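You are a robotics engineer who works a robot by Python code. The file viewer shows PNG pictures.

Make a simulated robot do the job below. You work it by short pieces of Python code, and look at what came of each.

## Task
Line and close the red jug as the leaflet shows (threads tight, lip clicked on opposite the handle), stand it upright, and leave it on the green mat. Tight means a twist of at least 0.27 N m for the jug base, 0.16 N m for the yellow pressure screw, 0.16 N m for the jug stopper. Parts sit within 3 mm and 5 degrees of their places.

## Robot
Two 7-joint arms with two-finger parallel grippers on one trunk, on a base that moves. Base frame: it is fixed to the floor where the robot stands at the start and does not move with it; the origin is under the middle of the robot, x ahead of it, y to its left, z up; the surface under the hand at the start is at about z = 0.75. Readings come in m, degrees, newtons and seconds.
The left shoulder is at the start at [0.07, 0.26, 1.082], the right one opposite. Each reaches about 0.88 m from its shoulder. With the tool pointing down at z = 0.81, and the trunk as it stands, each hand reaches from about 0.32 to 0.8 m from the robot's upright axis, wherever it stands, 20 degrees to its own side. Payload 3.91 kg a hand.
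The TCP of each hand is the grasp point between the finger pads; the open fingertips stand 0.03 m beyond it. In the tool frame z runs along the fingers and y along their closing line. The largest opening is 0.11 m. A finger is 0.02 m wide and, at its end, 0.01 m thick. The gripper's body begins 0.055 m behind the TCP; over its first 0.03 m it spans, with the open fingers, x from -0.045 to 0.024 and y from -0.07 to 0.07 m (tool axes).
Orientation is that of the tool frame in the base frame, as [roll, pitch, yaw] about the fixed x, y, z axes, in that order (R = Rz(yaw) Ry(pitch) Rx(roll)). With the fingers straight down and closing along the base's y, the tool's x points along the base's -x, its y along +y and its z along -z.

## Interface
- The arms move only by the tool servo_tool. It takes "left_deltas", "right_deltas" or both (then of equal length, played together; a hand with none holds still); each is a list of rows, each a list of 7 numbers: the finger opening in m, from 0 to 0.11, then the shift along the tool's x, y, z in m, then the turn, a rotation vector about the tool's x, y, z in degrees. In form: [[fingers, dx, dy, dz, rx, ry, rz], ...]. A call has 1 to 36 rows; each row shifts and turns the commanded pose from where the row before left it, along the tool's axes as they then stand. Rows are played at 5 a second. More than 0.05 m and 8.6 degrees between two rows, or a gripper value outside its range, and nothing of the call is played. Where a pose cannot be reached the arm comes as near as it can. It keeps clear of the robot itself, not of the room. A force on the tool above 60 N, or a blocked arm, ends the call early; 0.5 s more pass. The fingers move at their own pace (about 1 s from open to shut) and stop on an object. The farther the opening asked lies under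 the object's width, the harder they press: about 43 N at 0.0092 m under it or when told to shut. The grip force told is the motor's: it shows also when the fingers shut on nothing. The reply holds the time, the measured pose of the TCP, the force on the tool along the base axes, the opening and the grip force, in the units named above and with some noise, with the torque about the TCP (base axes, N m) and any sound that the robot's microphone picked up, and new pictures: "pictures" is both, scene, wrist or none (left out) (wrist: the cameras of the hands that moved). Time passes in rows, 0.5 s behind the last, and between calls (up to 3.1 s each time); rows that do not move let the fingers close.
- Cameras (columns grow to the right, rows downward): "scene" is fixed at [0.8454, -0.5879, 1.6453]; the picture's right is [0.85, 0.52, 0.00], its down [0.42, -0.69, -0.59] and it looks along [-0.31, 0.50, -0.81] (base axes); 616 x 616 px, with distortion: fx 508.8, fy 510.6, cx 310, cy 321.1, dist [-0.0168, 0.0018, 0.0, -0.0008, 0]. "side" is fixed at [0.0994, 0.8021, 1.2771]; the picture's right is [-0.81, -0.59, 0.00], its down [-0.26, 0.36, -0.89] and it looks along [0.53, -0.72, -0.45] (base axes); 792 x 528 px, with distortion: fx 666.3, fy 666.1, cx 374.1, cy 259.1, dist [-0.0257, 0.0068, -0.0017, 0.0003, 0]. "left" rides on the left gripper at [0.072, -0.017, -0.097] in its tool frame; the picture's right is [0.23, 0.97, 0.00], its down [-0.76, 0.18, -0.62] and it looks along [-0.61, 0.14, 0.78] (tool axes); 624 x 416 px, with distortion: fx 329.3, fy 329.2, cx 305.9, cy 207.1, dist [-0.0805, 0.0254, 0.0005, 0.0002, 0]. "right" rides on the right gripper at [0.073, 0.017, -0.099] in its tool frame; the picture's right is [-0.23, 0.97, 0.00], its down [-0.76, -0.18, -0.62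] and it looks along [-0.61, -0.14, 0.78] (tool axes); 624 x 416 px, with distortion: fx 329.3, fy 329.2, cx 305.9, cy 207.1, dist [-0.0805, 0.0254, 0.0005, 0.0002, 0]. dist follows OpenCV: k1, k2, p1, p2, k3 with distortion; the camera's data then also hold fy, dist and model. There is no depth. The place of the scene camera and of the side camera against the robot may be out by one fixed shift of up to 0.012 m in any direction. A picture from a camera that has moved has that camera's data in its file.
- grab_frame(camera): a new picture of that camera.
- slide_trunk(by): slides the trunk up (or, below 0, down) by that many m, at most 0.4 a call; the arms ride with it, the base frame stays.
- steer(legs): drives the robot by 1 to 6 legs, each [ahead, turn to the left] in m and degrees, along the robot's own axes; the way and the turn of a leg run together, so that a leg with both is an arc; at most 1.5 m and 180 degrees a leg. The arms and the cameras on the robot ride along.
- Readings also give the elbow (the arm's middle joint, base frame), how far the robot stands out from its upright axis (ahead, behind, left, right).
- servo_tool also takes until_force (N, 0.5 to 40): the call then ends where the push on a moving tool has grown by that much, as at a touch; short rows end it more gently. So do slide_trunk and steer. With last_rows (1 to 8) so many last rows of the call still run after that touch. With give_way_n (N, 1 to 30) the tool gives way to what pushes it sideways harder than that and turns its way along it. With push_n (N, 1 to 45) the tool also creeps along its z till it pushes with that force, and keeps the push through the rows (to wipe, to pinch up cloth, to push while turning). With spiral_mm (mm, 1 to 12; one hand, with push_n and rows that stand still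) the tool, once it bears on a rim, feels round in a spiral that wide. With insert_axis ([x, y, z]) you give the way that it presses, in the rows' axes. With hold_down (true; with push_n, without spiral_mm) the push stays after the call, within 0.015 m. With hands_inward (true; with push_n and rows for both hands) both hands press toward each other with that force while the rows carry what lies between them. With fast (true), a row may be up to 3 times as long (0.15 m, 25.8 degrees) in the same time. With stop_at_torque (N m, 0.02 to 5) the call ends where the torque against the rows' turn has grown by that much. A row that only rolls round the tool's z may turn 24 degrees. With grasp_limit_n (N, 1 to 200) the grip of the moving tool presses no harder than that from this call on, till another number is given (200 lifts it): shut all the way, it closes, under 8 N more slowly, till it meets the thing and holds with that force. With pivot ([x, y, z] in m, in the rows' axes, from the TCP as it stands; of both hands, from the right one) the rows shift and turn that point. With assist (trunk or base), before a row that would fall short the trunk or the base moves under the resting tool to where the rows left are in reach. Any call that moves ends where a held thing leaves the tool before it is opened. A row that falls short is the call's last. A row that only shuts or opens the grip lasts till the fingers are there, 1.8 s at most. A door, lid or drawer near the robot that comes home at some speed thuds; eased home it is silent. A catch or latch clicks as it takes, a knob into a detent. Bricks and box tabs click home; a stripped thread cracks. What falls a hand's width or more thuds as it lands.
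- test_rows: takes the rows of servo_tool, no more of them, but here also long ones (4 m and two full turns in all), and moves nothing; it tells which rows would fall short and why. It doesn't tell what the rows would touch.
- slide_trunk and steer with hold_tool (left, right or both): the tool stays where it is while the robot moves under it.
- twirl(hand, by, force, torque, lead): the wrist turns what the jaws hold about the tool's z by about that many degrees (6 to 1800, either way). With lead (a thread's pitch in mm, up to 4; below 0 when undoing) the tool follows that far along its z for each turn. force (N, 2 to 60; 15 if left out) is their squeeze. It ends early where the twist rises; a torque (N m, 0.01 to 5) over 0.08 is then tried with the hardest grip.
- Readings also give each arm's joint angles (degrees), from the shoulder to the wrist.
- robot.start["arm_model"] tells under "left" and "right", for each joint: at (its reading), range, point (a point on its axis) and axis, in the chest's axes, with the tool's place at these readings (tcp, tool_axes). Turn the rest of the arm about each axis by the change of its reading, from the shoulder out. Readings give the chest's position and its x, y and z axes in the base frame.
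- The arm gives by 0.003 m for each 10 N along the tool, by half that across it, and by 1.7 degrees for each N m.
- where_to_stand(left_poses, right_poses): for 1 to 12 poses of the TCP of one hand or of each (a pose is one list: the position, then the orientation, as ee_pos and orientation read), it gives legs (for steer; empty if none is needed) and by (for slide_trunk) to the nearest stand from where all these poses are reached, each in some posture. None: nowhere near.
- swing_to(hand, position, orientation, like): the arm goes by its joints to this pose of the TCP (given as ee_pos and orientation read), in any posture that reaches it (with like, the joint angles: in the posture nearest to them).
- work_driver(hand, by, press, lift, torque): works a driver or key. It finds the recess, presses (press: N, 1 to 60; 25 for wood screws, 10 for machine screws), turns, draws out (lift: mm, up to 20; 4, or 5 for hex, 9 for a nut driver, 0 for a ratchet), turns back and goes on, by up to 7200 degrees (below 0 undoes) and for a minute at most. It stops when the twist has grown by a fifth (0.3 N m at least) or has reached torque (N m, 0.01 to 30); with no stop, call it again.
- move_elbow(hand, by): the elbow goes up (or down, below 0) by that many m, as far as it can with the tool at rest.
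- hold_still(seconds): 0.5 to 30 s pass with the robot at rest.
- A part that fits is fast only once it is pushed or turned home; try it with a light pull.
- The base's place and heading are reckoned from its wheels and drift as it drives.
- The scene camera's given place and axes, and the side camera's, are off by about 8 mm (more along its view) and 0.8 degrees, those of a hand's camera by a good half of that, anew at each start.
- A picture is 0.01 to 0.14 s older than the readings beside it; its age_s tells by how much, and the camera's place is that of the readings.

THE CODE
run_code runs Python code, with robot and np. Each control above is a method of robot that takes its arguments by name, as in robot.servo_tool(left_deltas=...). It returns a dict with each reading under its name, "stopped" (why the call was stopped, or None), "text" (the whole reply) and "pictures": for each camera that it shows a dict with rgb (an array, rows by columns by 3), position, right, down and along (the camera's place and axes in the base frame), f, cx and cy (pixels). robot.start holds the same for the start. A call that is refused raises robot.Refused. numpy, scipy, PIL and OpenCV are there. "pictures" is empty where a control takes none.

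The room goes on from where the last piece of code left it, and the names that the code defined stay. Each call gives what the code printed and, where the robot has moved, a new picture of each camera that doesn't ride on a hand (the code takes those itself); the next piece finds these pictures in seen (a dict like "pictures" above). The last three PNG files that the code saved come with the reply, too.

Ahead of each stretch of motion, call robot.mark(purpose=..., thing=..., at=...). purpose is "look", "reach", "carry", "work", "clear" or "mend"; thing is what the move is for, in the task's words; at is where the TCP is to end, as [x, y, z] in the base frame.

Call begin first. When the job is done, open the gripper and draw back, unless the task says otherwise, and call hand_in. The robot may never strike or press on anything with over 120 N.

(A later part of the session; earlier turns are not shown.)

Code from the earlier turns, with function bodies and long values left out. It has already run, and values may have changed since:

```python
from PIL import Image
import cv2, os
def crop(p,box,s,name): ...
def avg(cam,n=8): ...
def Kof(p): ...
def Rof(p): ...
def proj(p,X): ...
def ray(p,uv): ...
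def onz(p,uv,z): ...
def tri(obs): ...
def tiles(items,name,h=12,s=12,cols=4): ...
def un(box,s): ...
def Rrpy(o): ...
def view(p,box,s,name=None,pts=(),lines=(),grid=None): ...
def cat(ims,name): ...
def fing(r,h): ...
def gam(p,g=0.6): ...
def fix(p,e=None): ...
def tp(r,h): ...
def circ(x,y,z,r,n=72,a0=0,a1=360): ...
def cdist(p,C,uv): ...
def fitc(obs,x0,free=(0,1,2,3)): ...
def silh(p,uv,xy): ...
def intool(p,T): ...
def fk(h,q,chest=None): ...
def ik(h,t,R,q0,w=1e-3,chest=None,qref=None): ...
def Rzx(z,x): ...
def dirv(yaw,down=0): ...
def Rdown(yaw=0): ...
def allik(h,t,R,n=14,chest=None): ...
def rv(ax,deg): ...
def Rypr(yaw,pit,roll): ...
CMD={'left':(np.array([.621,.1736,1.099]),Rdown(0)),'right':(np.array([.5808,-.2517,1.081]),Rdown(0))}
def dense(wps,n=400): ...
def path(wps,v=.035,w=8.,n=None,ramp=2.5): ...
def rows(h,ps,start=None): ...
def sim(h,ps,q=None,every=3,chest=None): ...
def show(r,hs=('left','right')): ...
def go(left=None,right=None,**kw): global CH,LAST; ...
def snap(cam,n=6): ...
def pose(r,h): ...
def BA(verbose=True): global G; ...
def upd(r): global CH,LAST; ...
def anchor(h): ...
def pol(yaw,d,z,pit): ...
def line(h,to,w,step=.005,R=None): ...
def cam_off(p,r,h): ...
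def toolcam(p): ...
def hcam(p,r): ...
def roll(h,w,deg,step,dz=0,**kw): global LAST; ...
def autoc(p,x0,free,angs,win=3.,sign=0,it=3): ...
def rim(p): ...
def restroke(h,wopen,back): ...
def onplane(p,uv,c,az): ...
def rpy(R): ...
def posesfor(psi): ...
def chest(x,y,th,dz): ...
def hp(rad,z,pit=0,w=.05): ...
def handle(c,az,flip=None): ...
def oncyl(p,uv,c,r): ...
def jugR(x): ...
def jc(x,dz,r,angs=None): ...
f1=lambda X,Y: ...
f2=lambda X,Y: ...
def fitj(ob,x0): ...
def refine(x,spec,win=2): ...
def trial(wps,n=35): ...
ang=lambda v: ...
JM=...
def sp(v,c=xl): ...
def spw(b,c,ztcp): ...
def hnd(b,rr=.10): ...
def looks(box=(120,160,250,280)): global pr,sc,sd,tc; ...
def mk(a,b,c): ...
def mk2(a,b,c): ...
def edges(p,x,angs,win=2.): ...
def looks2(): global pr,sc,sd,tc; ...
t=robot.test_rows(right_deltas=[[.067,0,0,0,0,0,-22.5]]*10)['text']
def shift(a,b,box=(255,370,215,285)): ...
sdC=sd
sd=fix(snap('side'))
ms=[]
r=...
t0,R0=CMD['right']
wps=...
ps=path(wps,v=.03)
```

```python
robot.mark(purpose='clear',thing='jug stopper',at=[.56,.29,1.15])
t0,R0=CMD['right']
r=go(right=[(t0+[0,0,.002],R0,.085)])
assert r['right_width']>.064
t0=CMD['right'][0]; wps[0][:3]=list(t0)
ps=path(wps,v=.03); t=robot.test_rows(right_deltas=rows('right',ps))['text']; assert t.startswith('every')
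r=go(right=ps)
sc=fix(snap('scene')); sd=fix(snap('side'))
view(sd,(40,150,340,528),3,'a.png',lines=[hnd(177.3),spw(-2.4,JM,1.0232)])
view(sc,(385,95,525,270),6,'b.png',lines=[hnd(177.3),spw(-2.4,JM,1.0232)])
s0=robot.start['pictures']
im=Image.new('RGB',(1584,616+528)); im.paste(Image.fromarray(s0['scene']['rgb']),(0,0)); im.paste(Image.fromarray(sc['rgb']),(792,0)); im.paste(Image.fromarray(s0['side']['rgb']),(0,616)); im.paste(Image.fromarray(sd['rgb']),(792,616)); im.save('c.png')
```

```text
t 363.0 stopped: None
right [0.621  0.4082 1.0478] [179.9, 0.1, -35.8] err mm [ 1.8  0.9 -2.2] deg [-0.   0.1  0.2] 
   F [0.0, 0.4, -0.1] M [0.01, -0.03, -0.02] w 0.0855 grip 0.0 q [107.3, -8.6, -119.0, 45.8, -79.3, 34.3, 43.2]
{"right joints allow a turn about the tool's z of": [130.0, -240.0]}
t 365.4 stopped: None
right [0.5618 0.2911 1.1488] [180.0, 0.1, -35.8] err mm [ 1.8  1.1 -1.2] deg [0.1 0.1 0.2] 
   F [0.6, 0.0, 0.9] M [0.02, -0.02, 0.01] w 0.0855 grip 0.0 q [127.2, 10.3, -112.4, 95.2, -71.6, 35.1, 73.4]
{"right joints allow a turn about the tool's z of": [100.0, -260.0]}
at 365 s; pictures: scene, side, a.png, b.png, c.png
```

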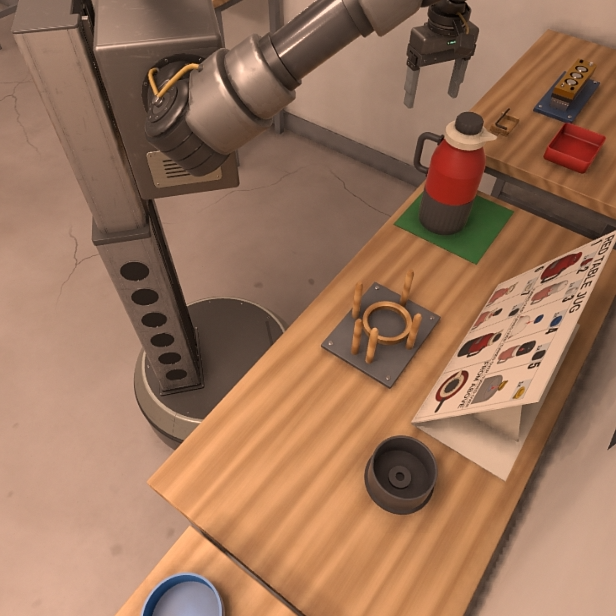

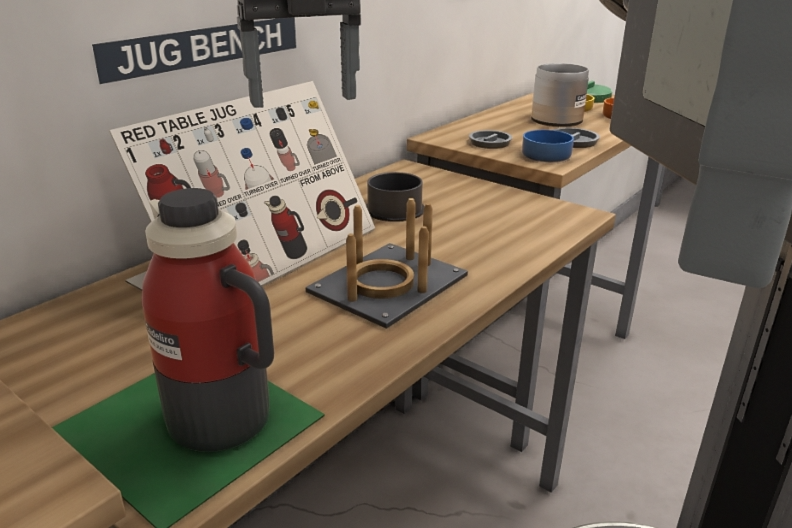

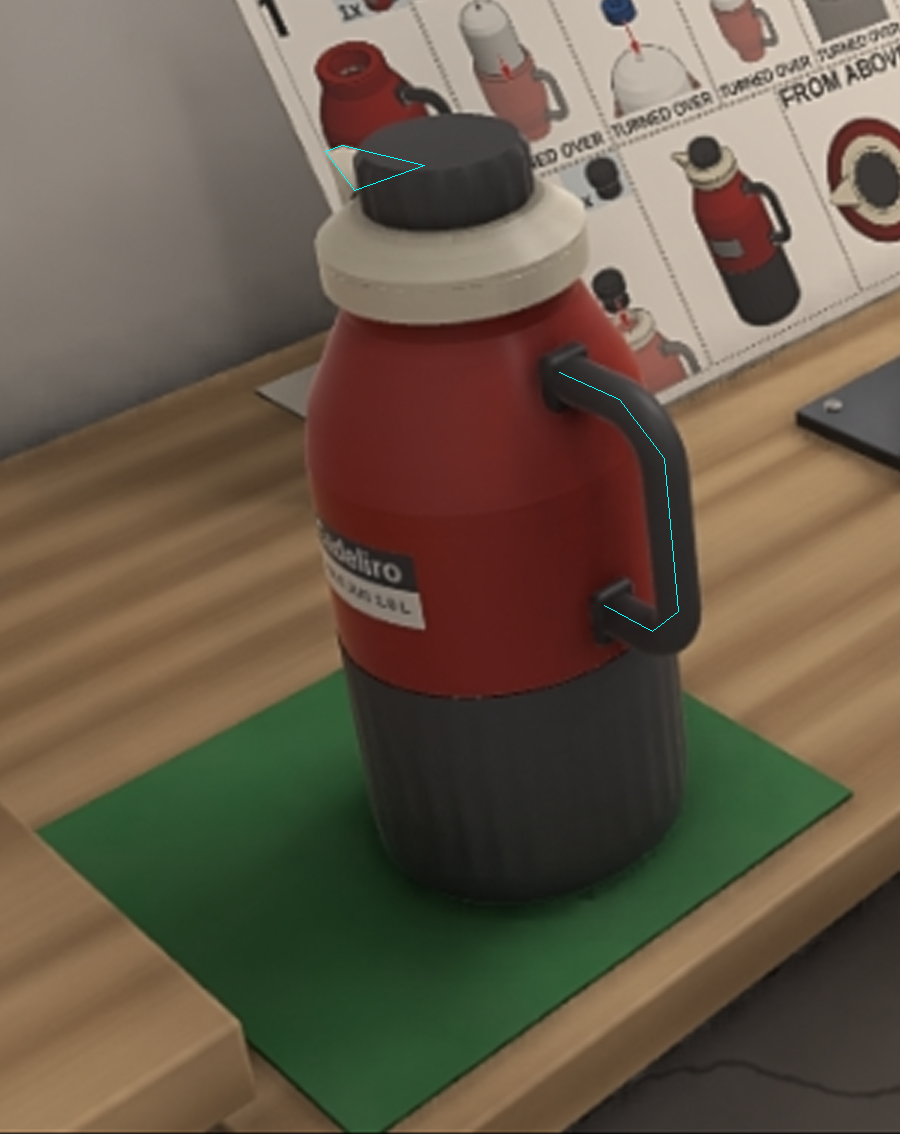

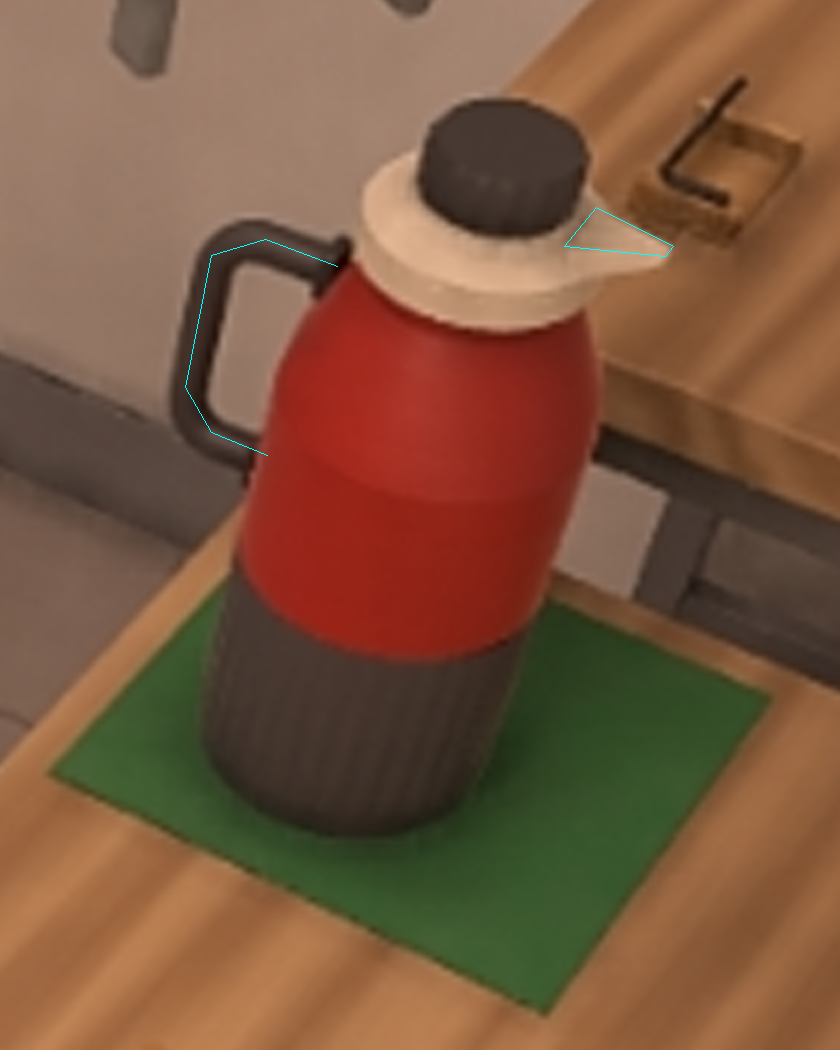

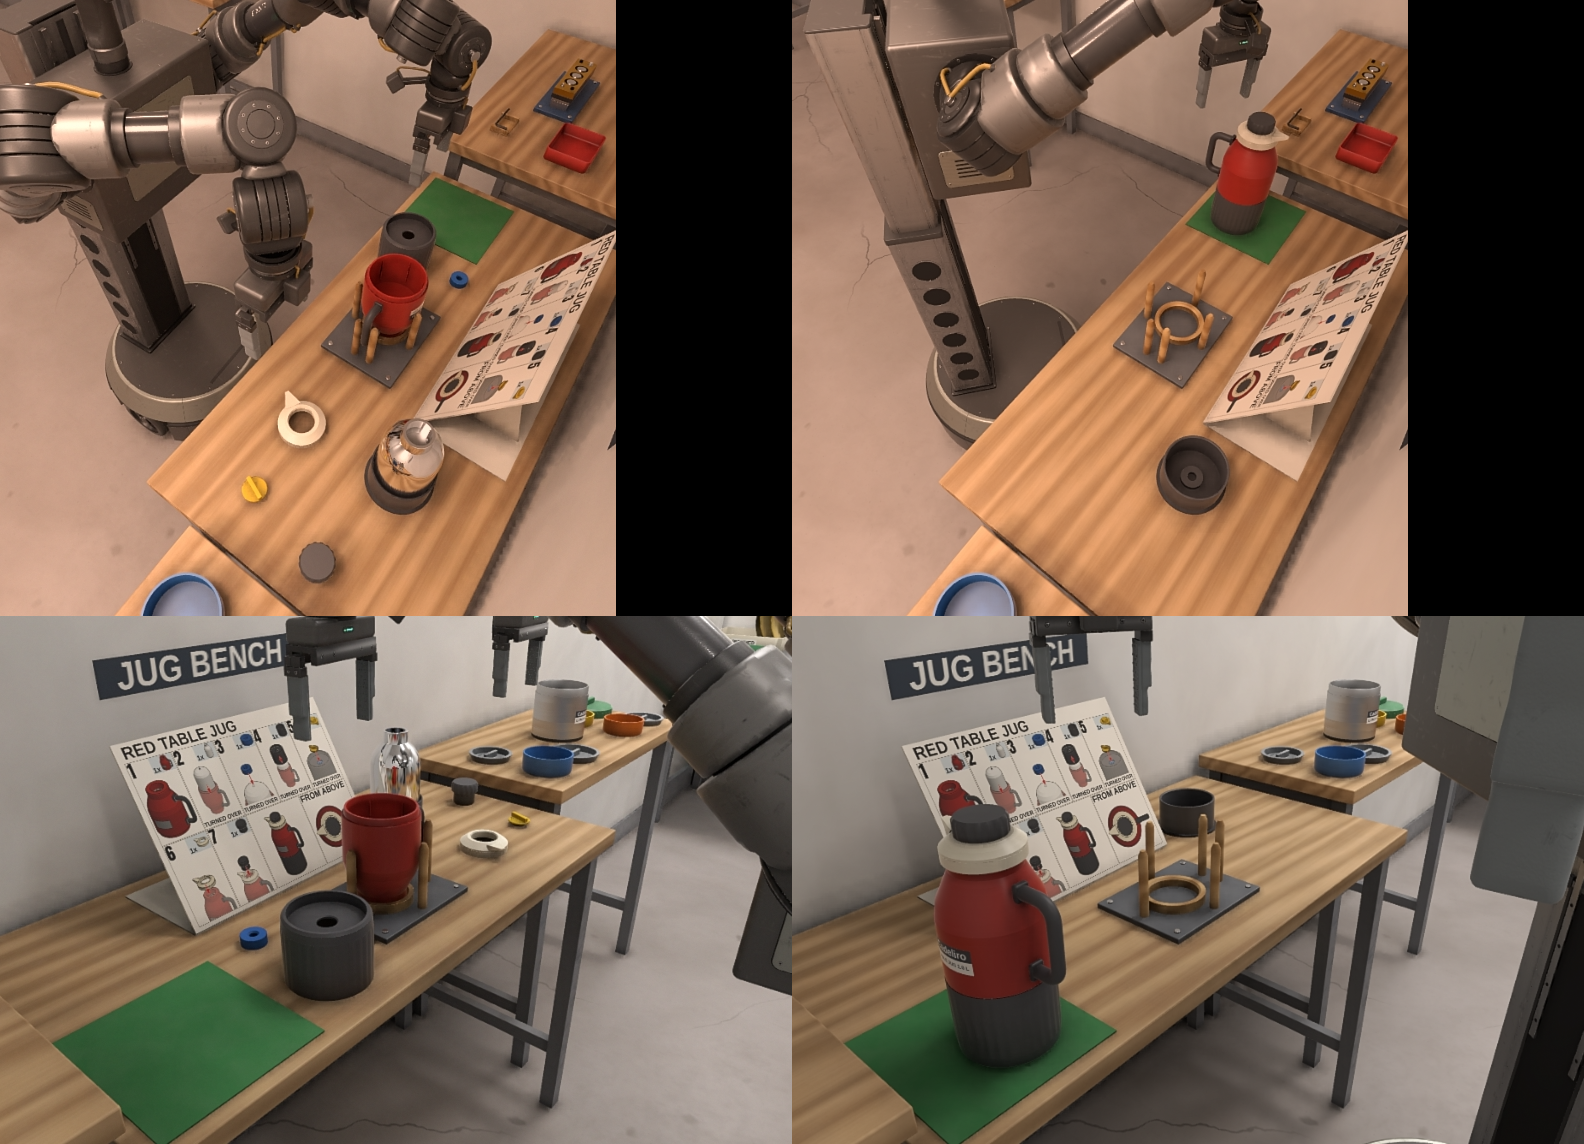

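Request:
hand_in()

```text
Handed in.
```

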